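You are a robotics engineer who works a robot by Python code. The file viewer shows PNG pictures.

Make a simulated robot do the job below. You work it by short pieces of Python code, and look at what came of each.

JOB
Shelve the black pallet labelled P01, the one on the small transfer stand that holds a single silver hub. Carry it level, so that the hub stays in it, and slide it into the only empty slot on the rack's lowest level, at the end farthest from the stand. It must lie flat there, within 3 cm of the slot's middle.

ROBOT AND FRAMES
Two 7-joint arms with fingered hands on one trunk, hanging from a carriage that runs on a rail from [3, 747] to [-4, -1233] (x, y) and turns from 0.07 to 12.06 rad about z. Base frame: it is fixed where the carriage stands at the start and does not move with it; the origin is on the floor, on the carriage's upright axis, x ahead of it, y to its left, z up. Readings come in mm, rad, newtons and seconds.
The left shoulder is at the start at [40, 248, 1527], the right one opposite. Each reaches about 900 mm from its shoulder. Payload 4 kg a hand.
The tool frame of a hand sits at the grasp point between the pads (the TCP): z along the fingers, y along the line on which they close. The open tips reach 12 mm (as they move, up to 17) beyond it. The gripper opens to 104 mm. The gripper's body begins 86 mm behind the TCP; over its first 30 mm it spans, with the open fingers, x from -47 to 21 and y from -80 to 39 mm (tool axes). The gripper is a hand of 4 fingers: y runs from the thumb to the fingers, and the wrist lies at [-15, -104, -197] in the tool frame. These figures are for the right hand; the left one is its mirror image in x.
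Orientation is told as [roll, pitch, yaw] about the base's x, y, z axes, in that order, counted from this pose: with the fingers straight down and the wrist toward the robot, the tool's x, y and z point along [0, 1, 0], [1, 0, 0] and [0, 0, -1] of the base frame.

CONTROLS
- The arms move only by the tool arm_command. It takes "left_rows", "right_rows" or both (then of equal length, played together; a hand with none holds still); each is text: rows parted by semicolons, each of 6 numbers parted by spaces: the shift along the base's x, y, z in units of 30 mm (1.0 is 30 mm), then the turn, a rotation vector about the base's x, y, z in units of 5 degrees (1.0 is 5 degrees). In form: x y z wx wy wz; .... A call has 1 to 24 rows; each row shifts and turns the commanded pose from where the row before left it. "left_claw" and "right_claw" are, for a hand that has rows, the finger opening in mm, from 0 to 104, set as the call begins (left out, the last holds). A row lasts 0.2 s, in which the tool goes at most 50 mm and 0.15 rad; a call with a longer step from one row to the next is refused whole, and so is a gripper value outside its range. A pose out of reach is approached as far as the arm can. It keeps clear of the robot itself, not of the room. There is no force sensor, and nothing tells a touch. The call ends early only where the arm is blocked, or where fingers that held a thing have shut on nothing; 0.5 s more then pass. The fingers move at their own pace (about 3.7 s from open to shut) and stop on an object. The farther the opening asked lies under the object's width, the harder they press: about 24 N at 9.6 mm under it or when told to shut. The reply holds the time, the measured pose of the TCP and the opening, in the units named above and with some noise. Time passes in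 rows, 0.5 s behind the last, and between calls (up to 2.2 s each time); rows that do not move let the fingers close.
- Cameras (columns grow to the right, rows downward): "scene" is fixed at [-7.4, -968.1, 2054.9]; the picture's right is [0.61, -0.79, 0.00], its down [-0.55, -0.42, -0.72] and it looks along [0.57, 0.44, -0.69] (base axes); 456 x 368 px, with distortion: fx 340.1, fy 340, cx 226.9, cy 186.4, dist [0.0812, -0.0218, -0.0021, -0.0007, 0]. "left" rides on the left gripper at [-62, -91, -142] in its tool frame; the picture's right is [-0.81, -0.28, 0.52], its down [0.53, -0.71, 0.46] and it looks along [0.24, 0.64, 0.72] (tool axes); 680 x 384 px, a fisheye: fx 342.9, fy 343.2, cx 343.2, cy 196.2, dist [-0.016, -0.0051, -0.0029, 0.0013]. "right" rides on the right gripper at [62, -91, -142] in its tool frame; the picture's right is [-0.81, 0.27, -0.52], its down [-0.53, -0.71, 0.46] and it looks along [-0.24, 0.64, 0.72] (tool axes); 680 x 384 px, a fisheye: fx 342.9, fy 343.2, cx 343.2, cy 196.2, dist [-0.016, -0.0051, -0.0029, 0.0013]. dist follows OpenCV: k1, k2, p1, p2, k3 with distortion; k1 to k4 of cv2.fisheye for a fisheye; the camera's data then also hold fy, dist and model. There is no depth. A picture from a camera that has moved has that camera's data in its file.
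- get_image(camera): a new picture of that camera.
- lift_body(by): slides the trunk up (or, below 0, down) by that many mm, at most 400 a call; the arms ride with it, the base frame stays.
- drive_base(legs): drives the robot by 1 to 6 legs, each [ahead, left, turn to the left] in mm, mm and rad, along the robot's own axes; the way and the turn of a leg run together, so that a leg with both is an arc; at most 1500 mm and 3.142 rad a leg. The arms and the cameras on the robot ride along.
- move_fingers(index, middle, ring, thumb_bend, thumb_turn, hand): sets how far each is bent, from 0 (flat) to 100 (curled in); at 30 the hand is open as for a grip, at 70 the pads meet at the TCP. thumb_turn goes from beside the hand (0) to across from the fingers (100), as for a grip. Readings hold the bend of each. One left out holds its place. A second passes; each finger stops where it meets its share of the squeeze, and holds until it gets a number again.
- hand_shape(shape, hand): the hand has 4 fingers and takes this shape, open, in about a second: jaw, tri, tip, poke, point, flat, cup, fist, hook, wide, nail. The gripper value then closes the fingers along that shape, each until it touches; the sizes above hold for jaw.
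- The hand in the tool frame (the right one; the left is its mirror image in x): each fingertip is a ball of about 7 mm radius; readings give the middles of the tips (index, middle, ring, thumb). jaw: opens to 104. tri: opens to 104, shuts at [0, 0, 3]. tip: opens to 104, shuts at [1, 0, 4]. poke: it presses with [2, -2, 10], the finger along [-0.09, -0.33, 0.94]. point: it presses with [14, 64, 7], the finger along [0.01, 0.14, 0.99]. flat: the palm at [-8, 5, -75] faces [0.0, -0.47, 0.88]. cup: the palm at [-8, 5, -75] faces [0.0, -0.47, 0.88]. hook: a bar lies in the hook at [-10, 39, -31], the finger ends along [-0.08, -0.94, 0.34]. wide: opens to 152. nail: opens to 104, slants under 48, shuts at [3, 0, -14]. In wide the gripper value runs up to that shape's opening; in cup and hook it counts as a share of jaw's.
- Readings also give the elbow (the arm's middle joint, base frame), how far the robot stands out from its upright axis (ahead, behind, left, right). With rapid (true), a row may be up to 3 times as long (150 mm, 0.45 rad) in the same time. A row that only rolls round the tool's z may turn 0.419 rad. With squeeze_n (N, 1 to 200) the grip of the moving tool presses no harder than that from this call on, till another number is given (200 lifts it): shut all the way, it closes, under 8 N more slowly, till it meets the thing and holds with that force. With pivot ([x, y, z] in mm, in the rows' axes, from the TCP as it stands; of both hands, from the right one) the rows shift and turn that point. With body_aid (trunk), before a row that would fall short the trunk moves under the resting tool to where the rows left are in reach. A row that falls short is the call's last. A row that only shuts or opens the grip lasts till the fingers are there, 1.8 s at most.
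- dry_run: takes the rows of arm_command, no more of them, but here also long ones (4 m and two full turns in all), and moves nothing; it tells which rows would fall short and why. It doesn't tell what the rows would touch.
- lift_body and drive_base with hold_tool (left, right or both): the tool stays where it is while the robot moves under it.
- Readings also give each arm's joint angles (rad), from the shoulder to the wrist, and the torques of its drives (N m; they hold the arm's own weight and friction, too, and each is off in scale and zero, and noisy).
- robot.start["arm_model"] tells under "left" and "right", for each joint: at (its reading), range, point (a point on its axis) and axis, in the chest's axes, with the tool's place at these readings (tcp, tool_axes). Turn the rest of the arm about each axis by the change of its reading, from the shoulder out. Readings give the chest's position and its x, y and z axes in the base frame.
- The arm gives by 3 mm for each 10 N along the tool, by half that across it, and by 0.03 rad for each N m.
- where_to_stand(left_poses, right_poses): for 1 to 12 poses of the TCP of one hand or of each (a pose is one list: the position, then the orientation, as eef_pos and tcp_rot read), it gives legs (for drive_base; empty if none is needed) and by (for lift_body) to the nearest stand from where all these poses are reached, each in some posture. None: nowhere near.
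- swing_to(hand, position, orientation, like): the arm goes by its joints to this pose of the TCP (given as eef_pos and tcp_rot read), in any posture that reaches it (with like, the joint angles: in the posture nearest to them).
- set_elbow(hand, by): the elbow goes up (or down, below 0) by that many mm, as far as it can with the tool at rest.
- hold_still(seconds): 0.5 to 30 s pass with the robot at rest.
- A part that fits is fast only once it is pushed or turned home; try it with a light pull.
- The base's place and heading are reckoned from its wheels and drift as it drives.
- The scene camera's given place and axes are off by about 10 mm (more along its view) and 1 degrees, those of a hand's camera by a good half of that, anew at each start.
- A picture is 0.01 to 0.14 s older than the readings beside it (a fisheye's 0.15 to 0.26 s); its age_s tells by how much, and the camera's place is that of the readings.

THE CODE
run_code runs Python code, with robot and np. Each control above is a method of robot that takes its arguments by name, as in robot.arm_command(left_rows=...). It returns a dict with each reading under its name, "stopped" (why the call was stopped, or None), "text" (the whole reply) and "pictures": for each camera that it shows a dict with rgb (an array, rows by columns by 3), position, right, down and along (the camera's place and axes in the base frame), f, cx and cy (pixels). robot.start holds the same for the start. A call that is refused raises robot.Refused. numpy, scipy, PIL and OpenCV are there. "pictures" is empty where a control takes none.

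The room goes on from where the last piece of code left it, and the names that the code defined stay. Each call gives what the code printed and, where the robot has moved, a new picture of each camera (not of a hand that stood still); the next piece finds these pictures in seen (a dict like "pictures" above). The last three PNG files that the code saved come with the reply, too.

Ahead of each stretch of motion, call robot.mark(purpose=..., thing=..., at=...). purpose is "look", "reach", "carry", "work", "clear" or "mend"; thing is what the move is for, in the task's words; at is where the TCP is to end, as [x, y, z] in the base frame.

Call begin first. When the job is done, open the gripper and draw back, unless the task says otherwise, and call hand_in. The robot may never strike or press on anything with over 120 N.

Request:
begin()

```text
The code runs in /workdir/runs/start0.
t: 0.0
left_eef_pos: [350.1, 168.0, 1131.8]
left_tcp_rot: [0.0, 0.0, 0.001]
left_opening: 103.5
left_shape: jaw
left_bend: [30.0, 30.0, 30.0, 30.0, 97.0]
left_fingertips: [[-6.1, 58.3, 3.4], [10.8, 59.6, 4.7], [28.0, 60.4, -0.7], [-0.5, -59.3, 1.9]]
left_joint angles: [-0.408, 0.284, -0.326, 2.431, -0.152, -1.361, 0.436]
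left_joint torques: [2.59, 0.46, 1.2, 7.47, -0.32, 0.58, 0.0]
left_elbow: [-57.9, 328.3, 1227.0]
right_eef_pos: [571.8, -120.1, 1383.8]
right_tcp_rot: [-0.002, 0.0, 0.0]
right_opening: 103.7
right_shape: jaw
right_bend: [30.0, 30.0, 30.0, 30.0, 97.0]
right_fingertips: [[5.3, 57.7, 3.0], [-10.7, 59.0, 3.3], [-28.0, 59.1, -0.2], [-0.5, -58.9, 2.0]]
right_joint angles: [1.265, 0.658, -1.07, 1.894, -2.295, 1.627, -2.119]
right_joint torques: [17.7, 0.23, 9.29, 1.66, -0.57, -0.25, 0.03]
right_elbow: [304.1, -425.7, 1459.4]
trunk travel left (down, up): [-649.0, 114.0]
robot x, y, heading: [-0.1, -1.1, -0.004]
stands out: [648.0, 137.0, 398.0, 502.0]
chest position: [-0.3, 0.7, 1525.8]
chest axes: [[1.0, 0.0, 0.0], [0.0, 1.0, 0.0], [0.0, 0.0, 1.0]]
at 0 s; pictures: scene, right, left
```

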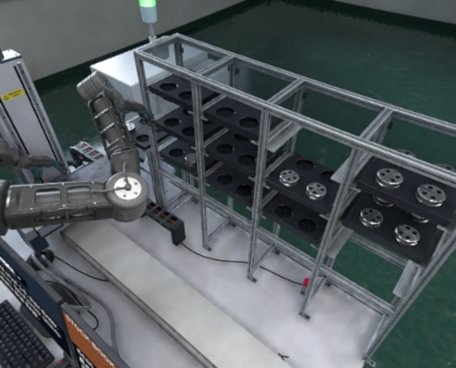

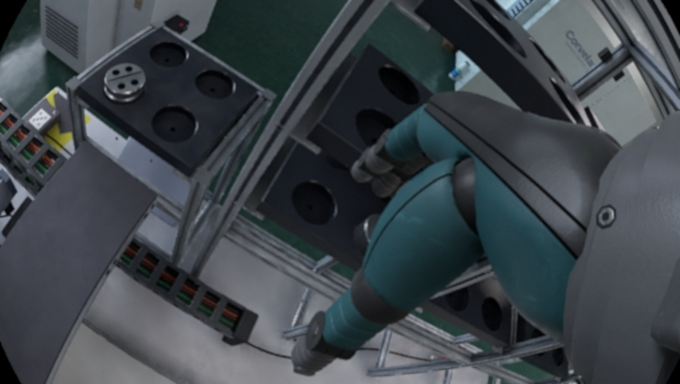

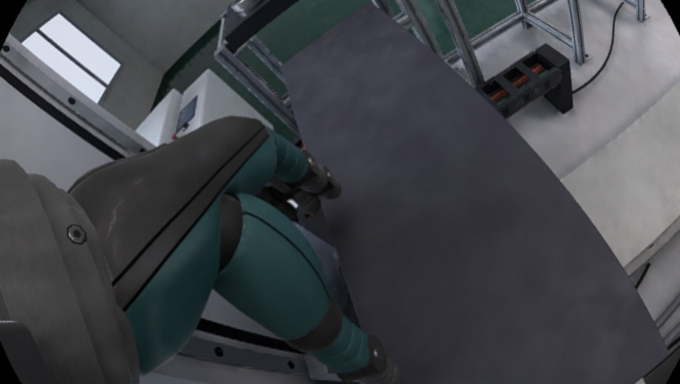

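```python
import numpy as np, cv2, json
from PIL import Image
S=robot.start
print(S.keys())
for k,p in S['pictures'].items():
    print(k,{a:b for a,b in p.items() if a!='rgb'})
print(json.dumps(S['arm_model'],default=str))
def save(p,name,s=2,crop=None):
    im=p['rgb']
    if crop: im=im[crop[1]:crop[3],crop[0]:crop[2]]
    im=cv2.resize(np.asarray(im,dtype=np.uint8),None,fx=s,fy=s,interpolation=cv2.INTER_CUBIC)
    Image.fromarray(im).save(name)
P0=S['pictures']
save(P0['scene'],'scene.png',3); save(P0['right'],'right.png',2.5); save(P0['left'],'left.png',2)
```

```text
dict_keys(['stopped', 'text', 't', 'left_eef_pos', 'left_tcp_rot', 'left_opening', 'left_shape', 'left_bend', 'left_fingertips', 'left_joint angles', 'left_joint torques', 'left_elbow', 'right_eef_pos', 'right_tcp_rot', 'right_opening', 'right_shape', 'right_bend', 'right_fingertips', 'right_joint angles', 'right_joint torques', 'right_elbow', 'trunk travel left (down, up)', 'robot x, y, heading', 'stands out', 'chest position', 'chest axes', 'pictures', 'arm_model'])
scene {'position': array([  -7.4, -968.1, 2054.9]), 'right': array([ 0.6101, -0.7923,  0.    ]), 'down': array([-0.5478, -0.4218, -0.7225]), 'along': array([ 0.5724,  0.4408, -0.6914]), 'f': 340.1, 'cx': 226.9, 'cy': 186.4, 'fy': 340.0, 'dist': array([ 0.0812, -0.0218, -0.0021, -0.0007,  0.    ]), 'model': 'radial', 'age_s': 0.02}
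right {'position': array([ 481. ,  -58.6, 1525.6]), 'right': array([ 0.2755, -0.8089,  0.5194]), 'down': array([-0.7121, -0.5347, -0.4549]), 'along': array([ 0.6457, -0.2445, -0.7234]), 'f': 342.9, 'cx': 343.2, 'cy': 196.2, 'fy': 343.2, 'dist': array([-0.016 , -0.0051, -0.0029,  0.0013]), 'model': 'fisheye', 'age_s': 0.207}
left {'position': array([ 258.2,  104.7, 1272.8]), 'right': array([-0.2765, -0.8102, -0.5169]), 'down': array([-0.7125,  0.5338, -0.4555]), 'along': array([ 0.6449,  0.2423, -0.7249]), 'f': 342.9, 'cx': 343.2, 'cy': 196.2, 'fy': 343.2, 'dist': array([-0.016 , -0.0051, -0.0029,  0.0013]), 'model': 'fisheye', 'age_s': 0.229}
{"left": {"at": [-0.40911, 0.28414, -0.32673, 2.43107, -0.15184, -1.36205, 0.43651], "range": [[-1.15192, 2.96706], [-0.40143, 2.56563], [-2.56563, 2.56563], [0.03491, 2.51327], [-2.86234, 2.86234], [-2.00713, 2.00713], [-3.00197, 3.00197]], "point": [[40.0, 176.5, 0.0], [40.0, 248.3, 0.0], [2.8, 275.6, -85.7], [-58.3, 329.8, -299.9], [47.2, 281.7, -286.8], [246.3, 182.9, -198.9], [279.4, 182.9, -242.8]], "axis": [[0.0, -1.0, 0.0], [0.9175, 0.0, -0.3978], [0.3818, -0.2804, 0.8807], [-0.4, -0.9091, -0.116], [-0.8328, 0.4134, -0.368], [-0.3376, -0.9063, -0.2542], [-0.6017, 0.0001, 0.7987]], "slides": [false, false, false, false, false, false, false], "tcp": [350.7, 167.9, -396.1], "tool_axes": [[-0.0001, 1.0, -0.0002], [1.0, 0.0001, -0.0001], [-0.0001, -0.0002, -1.0]]}, "right": {"at": [1.26536, 0.65712, -1.06954, 1.89438, -2.29441, 1.627, -2.11813], "range": [[-1.15192, 2.96706], [-0.40143, 2.56563], [-2.56563, 2.56563], [0.03491, 2.51327], [-2.86234, 2.86234], [-2.00713, 2.00713], [-3.00197, 3.00197]], "point": [[40.0, -176.5, 0.0], [40.0, -248.3, 0.0], [113.5, -307.7, -23.2], [305.2, -425.1, -68.1], [376.5, -340.2, -31.9], [467.6,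 -136.5, 53.6], [500.7, -136.5, 9.6]], "axis": [[0.0, -1.0, 0.0], [-0.3007, 0.0, -0.9537], [0.7551, -0.6109, -0.238], [-0.0163, -0.3805, 0.9246], [0.3812, 0.8525, 0.3575], [-0.6819, 0.5205, -0.514], [0.6019, -0.0001, -0.7986]], "slides": [false, false, false, false, false, false, false], "tcp": [572.1, -121.5, -143.7], "tool_axes": [[0.0001, 1.0, 0.0], [1.0, -0.0001, 0.0001], [0.0001, 0.0, -1.0]]}}
at 0 s; pictures: scene.png, right.png, left.png
```

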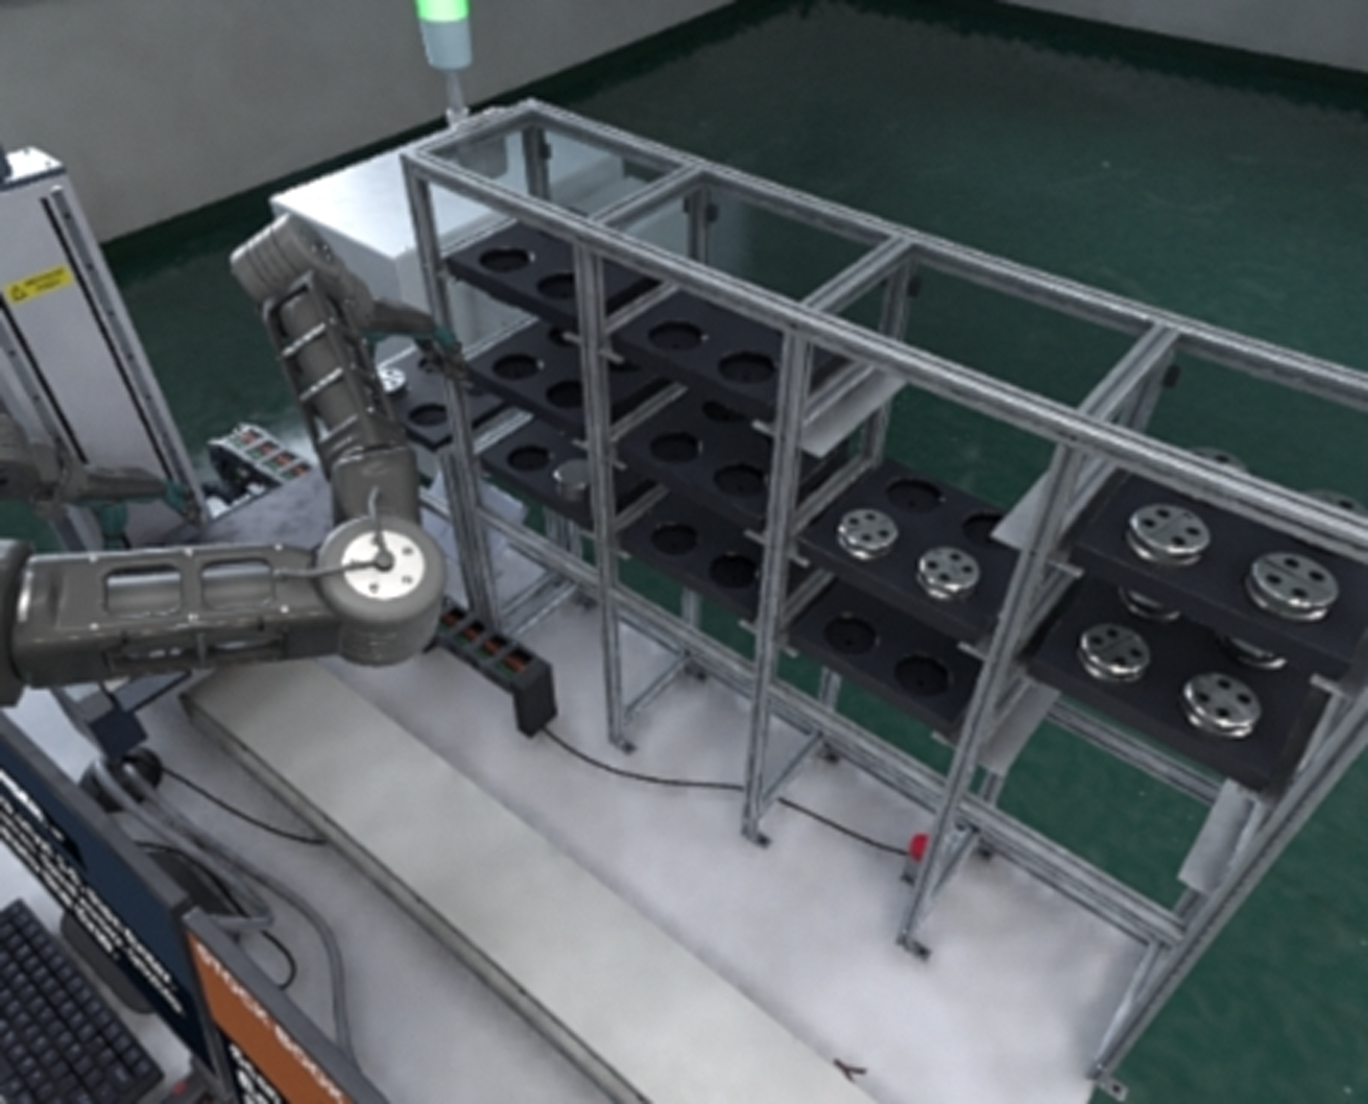

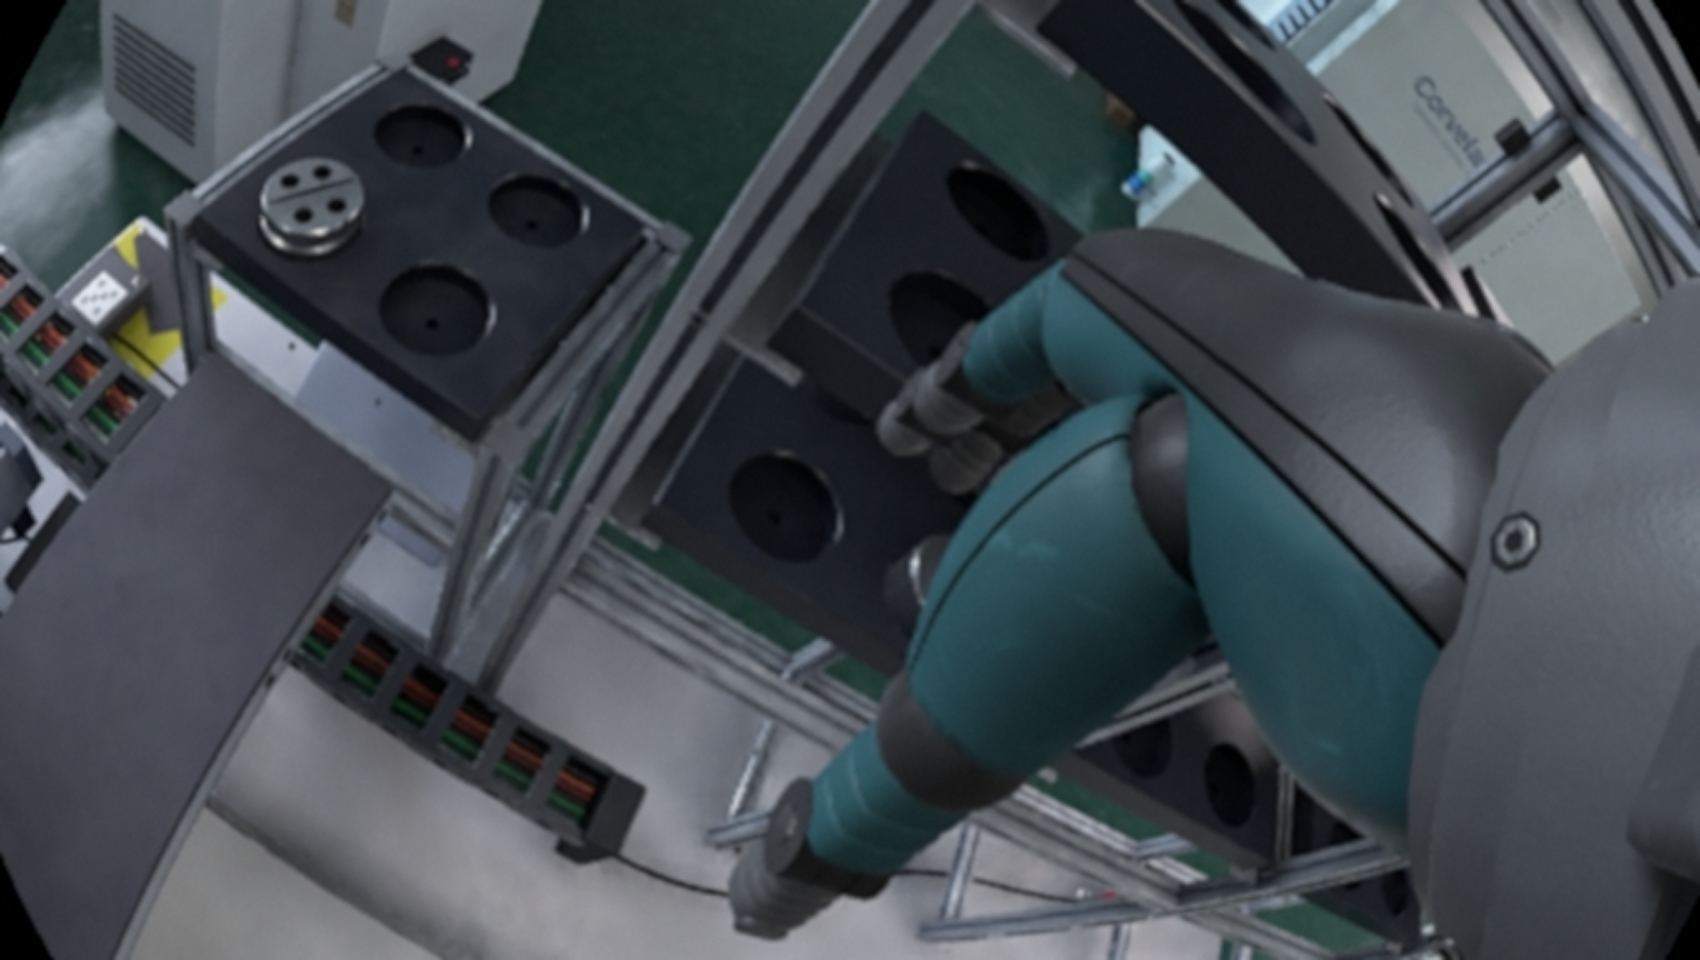

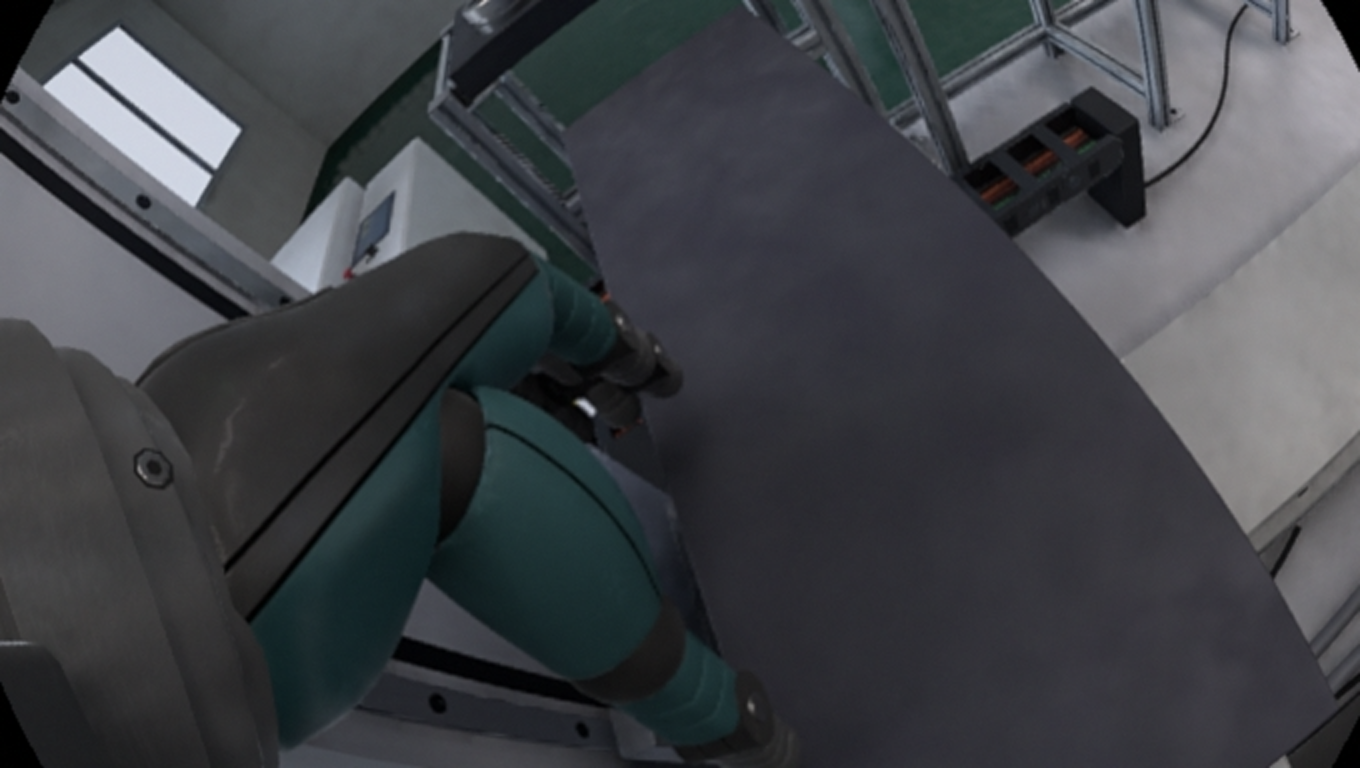

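```python
def K(p): return np.array([[p['f'],0,p['cx']],[0,p.get('fy',p['f']),p['cy']],[0,0,1.]])
def Rm(p): return np.array([p['right'],p['down'],p['along']]).T
def ray(p,u,v):
    pt=np.array([[[u,v]]],float)
    if p['model']=='fisheye':
        x=(u-p['cx'])/p['f']; y=(v-p['cy'])/p['fy']; td=np.hypot(x,y); t=td; k=p['dist']
        for i in range(20): t=td/(1+k[0]*t**2+k[1]*t**4+k[2]*t**6+k[3]*t**8)
        d=np.array([x/max(td,1e-9)*np.sin(t),y/max(td,1e-9)*np.sin(t),np.cos(t)])
    else:
        n=cv2.undistortPoints(pt,K(p),np.array(p['dist']))[0,0]; d=np.array([n[0],n[1],1.])
    d=Rm(p)@d; return np.array(p['position'],float),d/np.linalg.norm(d)
def proj(p,X):
    X=np.atleast_2d(np.array(X,float)); c=(X-p['position'])@Rm(p)
    if p['model']=='fisheye':
        r=np.hypot(c[:,0],c[:,1]); t=np.arctan2(r,c[:,2]); k=p['dist']
        td=t*(1+k[0]*t**2+k[1]*t**4+k[2]*t**6+k[3]*t**8); r=np.maximum(r,1e-9)
        return np.c_[p['cx']+p['f']*td*c[:,0]/r,p['cy']+p['fy']*td*c[:,1]/r]
    x=c[:,0]/c[:,2];y=c[:,1]/c[:,2];k1,k2,p1,p2,k3=p['dist'];r2=x*x+y*y;g=1+k1*r2+k2*r2*r2+k3*r2**3
    return np.c_[p['cx']+p['f']*(x*g+2*p1*x*y+p2*(r2+2*x*x)),p['cy']+p['fy']*(y*g+p1*(r2+2*y*y)+2*p2*x*y)]
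def tri(*obs):
    A=np.zeros((3,3));b=np.zeros(3);rs=[ray(*o) for o in obs]
    for o,d in rs:
        M=np.eye(3)-np.outer(d,d);A+=M;b+=M@o
    X=np.linalg.solve(A,b)
    return X.round(1),[round(float(np.linalg.norm(np.cross(X-o,d))),1) for o,d in rs]
def hit(p,u,v,ax,val):
    o,d=ray(p,u,v); return (o+d*(val-o[ax])/d[ax]).round(1)
def avg(cam,n=6):
    ps=[robot.get_image(camera=cam) for i in range(n)]
    p=dict(ps[-1]['pictures'][cam])
    p['rgb']=np.mean([q['pictures'][cam]['rgb'].astype(float) for q in ps],0)
    for k in ('position','right','down','along'): p[k]=np.mean([q['pictures'][cam][k] for q in ps],0)
    return p
def zoom(p,name,crop,s=6,gamma=0.7,pts=None,lines=None,step=10):
    x0,y0,x1,y1=crop
    im=np.asarray(p['rgb'],float)[y0:y1,x0:x1]
    im=cv2.resize(im,None,fx=s,fy=s,interpolation=cv2.INTER_CUBIC)
    im=np.ascontiguousarray((255*(np.clip(im,0,255)/255)**gamma).astype(np.uint8))
    f=lambda u,v:(int(round((u-x0+.5)*s-.5)),int(round((v-y0+.5)*s-.5)))
    for u in range((x0+step-1)//step*step,x1,step):
        a=f(u,y0);cv2.line(im,(a[0],0),(a[0],8),(255,255,0),1);cv2.putText(im,str(u),(a[0]-12,20),0,.38,(255,255,0),1)
    for v in range((y0+step-1)//step*step,y1,step):
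        a=f(x0,v);cv2.line(im,(0,a[1]),(8,a[1]),(255,255,0),1);cv2.putText(im,str(v),(10,a[1]+4),0,.38,(255,255,0),1)
    if pts is not None:
        for q in proj(p,pts): cv2.circle(im,f(*q),3,(255,0,0),1)
    if lines is not None:
        for L in lines:
            q=proj(p,np.linspace(L[0],L[1],30)); col=L[2] if len(L)>2 else (255,0,0)
            cv2.polylines(im,[np.array([f(*a) for a in q],np.int32)],False,col,1,cv2.LINE_AA)
    Image.fromarray(im).save(name)
A0={c:avg(c) for c in ('scene','right','left')}
r=robot.get_image(camera='scene');print(r['text'])
zoom(A0['right'],'a.png',(50,0,300,210),6)
zoom(A0['scene'],'b.png',(100,90,220,230),9)
zoom(A0['left'],'c.png',(200,0,500,150),5)
```

```text
taken
at 0 s; pictures: a.png, b.png, c.png
```

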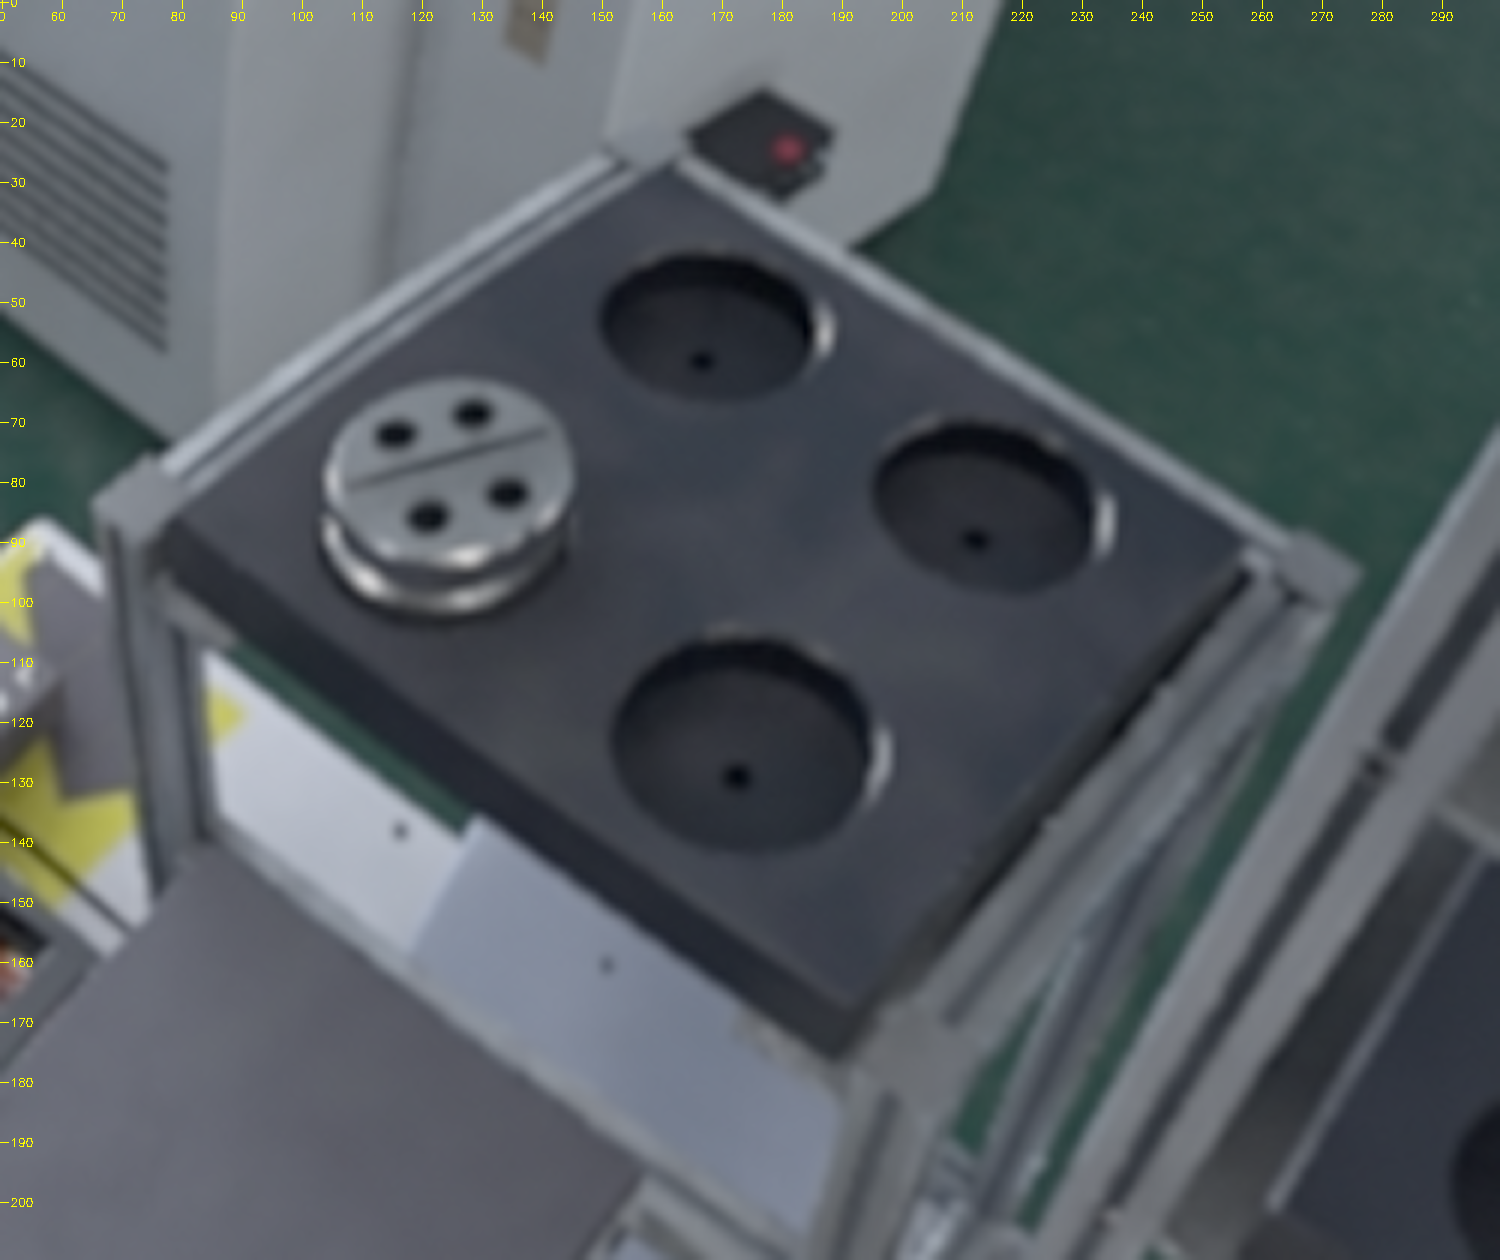

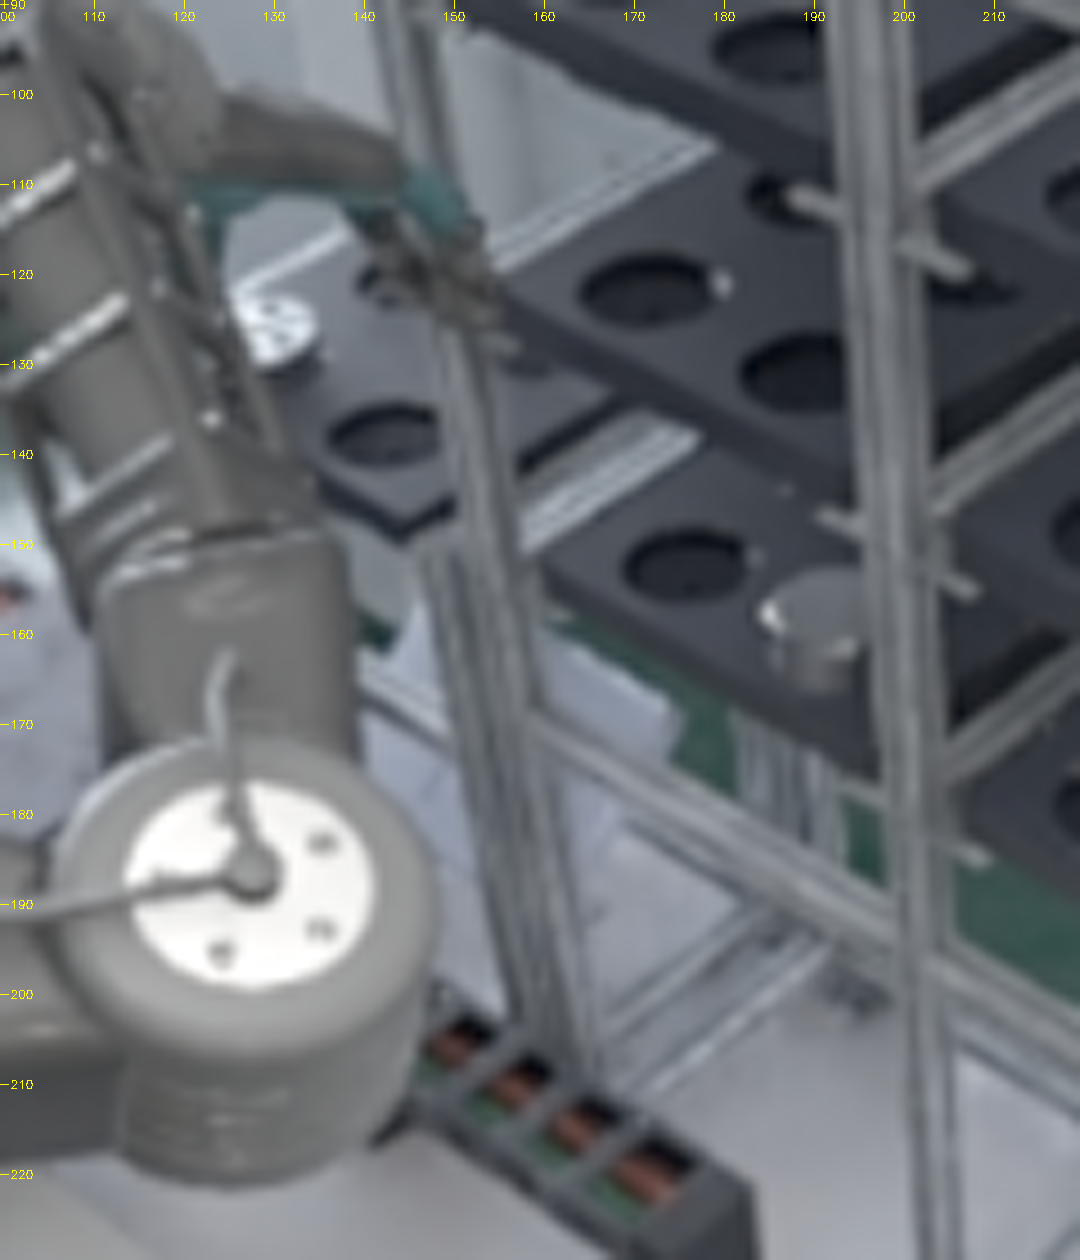

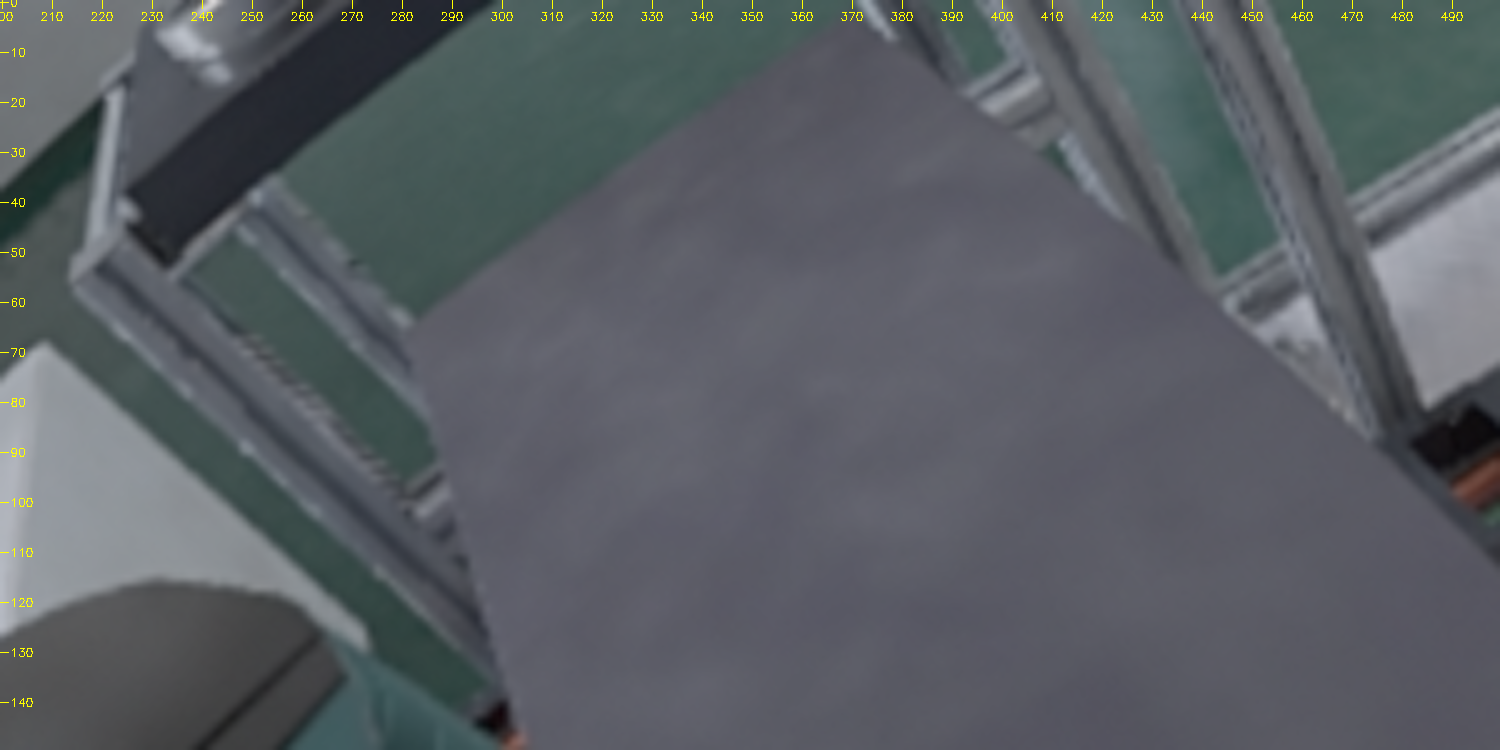

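```python
sc,R0,L0=A0['scene'],A0['right'],A0['left']
print('FL top',tri((R0,78.5,85.5),(L0,224.5,38.5)))
print('FL bot',tri((R0,78.5,97),(L0,234,52)))
print('FR top',tri((R0,191,167.5),(sc,144,147)))
print('FR bot',tri((R0,189,177),(sc,144.3,150)))
print('hub',tri((R0,124.5,77),(sc,129.5,125.5)))
print('pocket',tri((R0,175,123),(sc,143,137.7)))
print('plate far L',tri((R0,85,140),(L0,282,64)))
print('plate far R',tri((R0,157,196),(L0,371,4)))
print('rack L1 pocket',tri((R0,315,202),(sc,176,152.3)))
print('chain end',tri((R0,257,316),(L0,569,61),(sc,183,221.5)))
for z in (1040,1060,1080,1100):
    print(z,[hit(R0,u,v,2,z) for u,v in [(78.5,85.5),(191,167.5),(257,94),(160,28)]])
zoom(sc,'a.png',(300,150,456,330),7)
zoom(sc,'b.png',(190,100,340,300),6)
zoom(R0,'c.png',(220,0,480,300),4)
```

```text
FL top (array([ 707. ,  220.8, 1162.2]), [4.4, 4.4])
FL bot (array([ 707.9,  224.4, 1136.9]), [3.3, 3.3])
FR top (array([ 695.2,   12.4, 1179.4]), [0.6, 0.6])
FR bot (array([ 690.9,    9.6, 1167. ]), [0.0, 0.0])
hub (array([ 750.7,  167.9, 1188. ]), [4.4, 4.4])
pocket (array([ 738.8,   67.3, 1177.2]), [0.3, 0.3])
plate far L (array([ 684. ,  186. , 1087.8]), [6.3, 6.3])
plate far R (array([ 682.6,   41.9, 1083.4]), [4.9, 4.9])
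rack L1 pocket (array([ 735.6, -136.9, 1199.8]), [2.0, 2.0])
chain end (array([ 652. , -208.6,  862.1]), [24.9, 44.7, 21.6])
1040 [array([ 784.9,  322.3, 1040. ]), array([ 782.5,   41. , 1040. ]), array([1019.6,   35.2, 1040. ]), array([1031.1,  320.1, 1040. ])]
1060 [array([ 772.4,  306.6, 1060. ]), array([ 770.1,   36.9, 1060. ]), array([ 997.4,   31.3, 1060. ]), array([1008.4,  304.5, 1060. ])]
1080 [array([ 759.8,  290.9, 1080. ]), array([ 757.7,   32.8, 1080. ]), array([ 975.2,   27.5, 1080. ]), array([ 985.8,  288.9, 1080. ])]
1100 [array([ 747.3,  275.2, 1100. ]), array([ 745.3,   28.7, 1100. ]), array([ 953.1,   23.6, 1100. ]), array([ 963.1,  273.3, 1100. ])]
at 0 s; pictures: a.png, b.png, c.png
```

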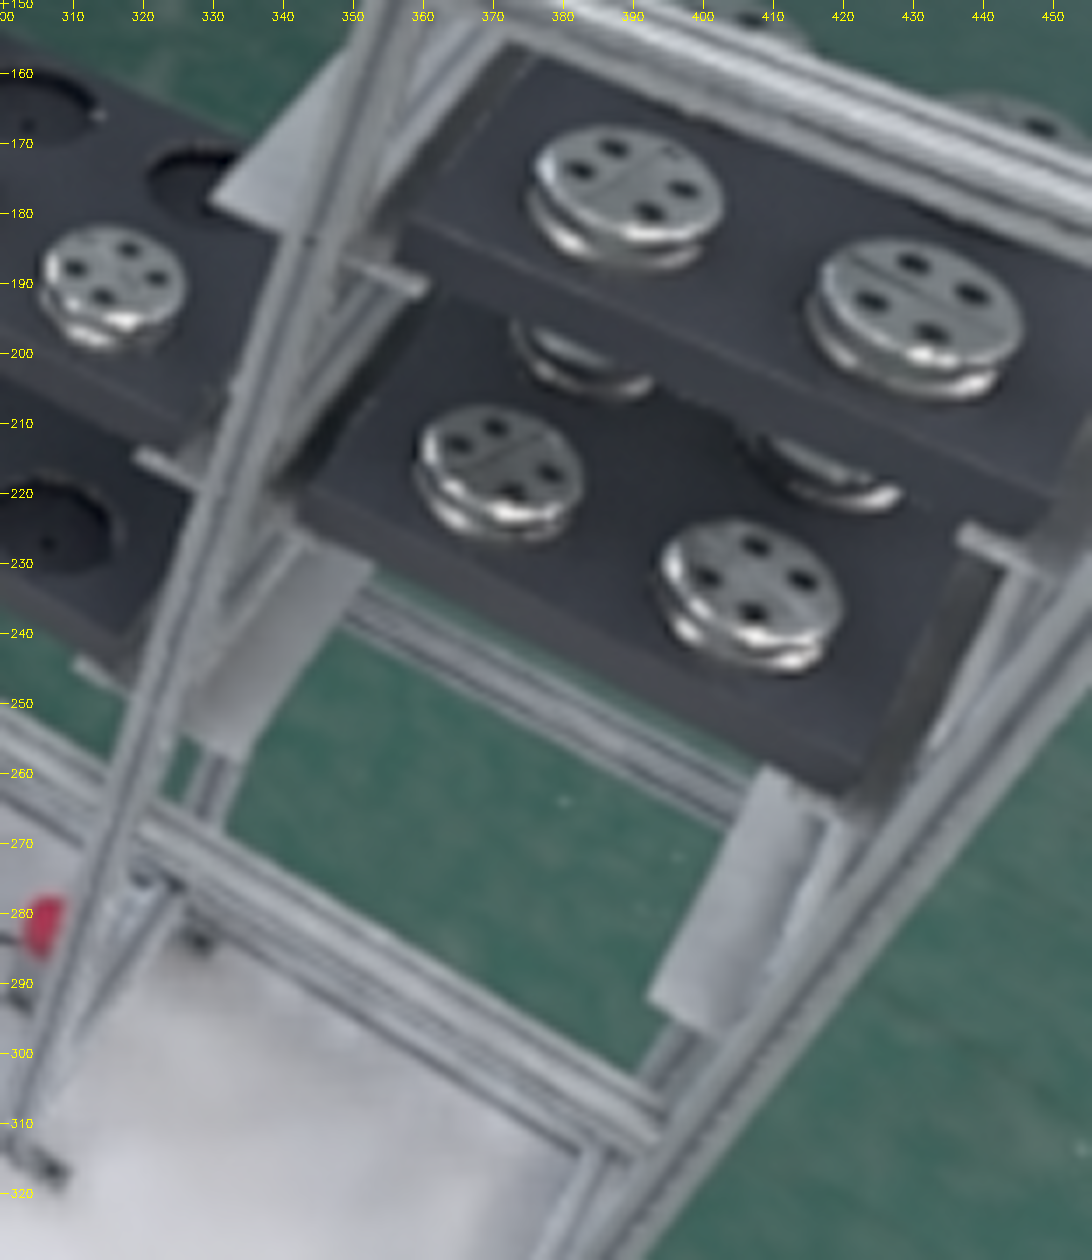

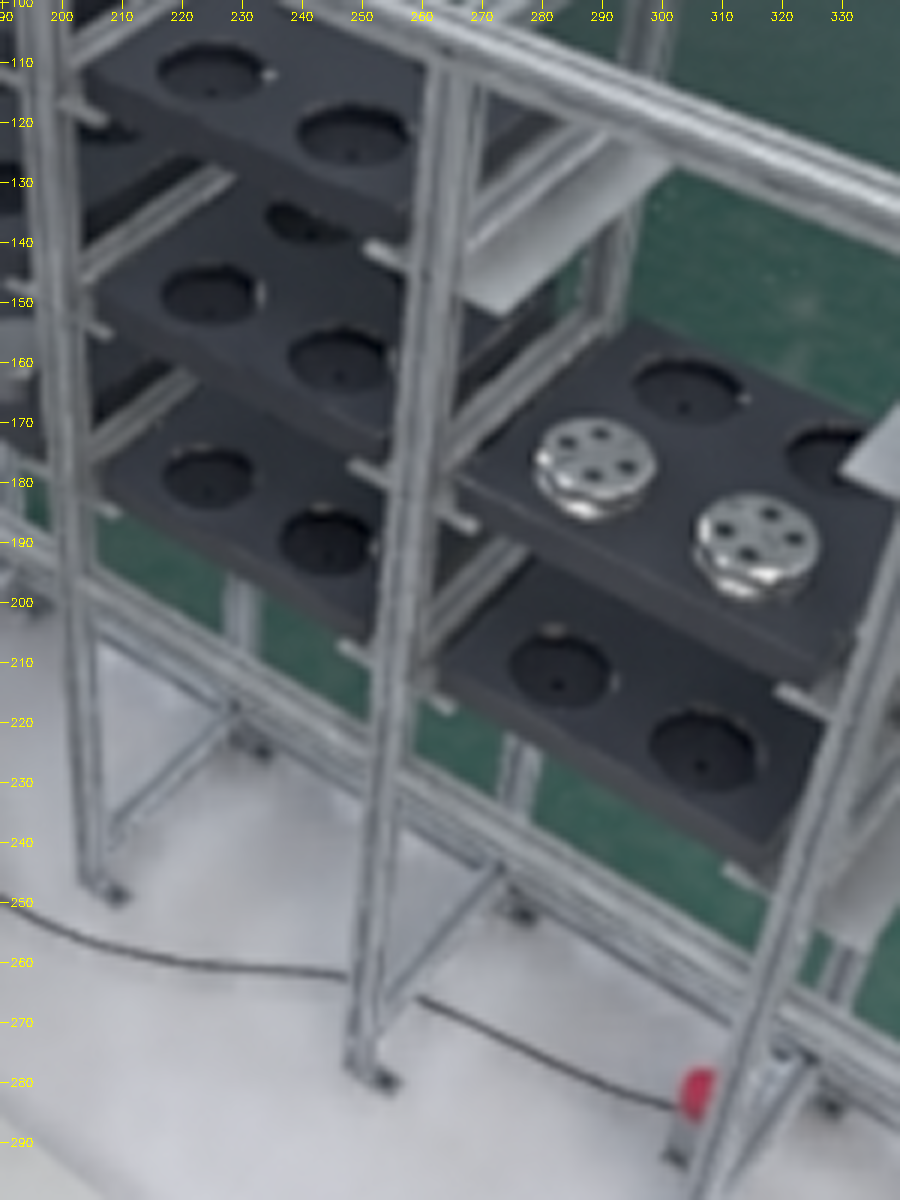

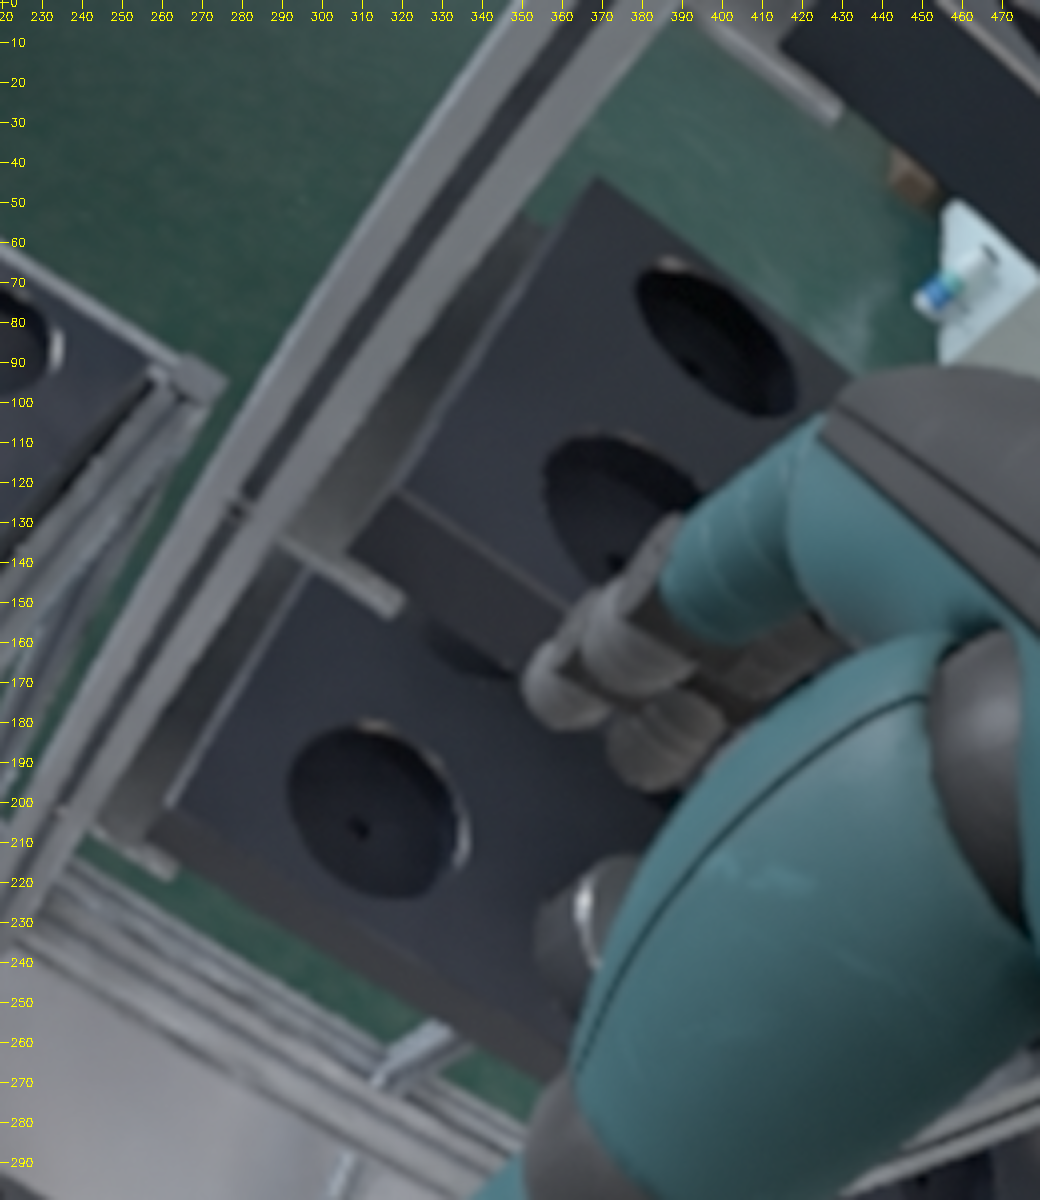

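```python
zoom(sc,'a.png',(0,30,170,240),6)
zoom(sc,'b.png',(0,200,200,368),6)
zoom(R0,'c.png',(270,70,680,384),3.5,step=20)
```

```text
at 0 s; pictures: a.png, b.png, c.png
```

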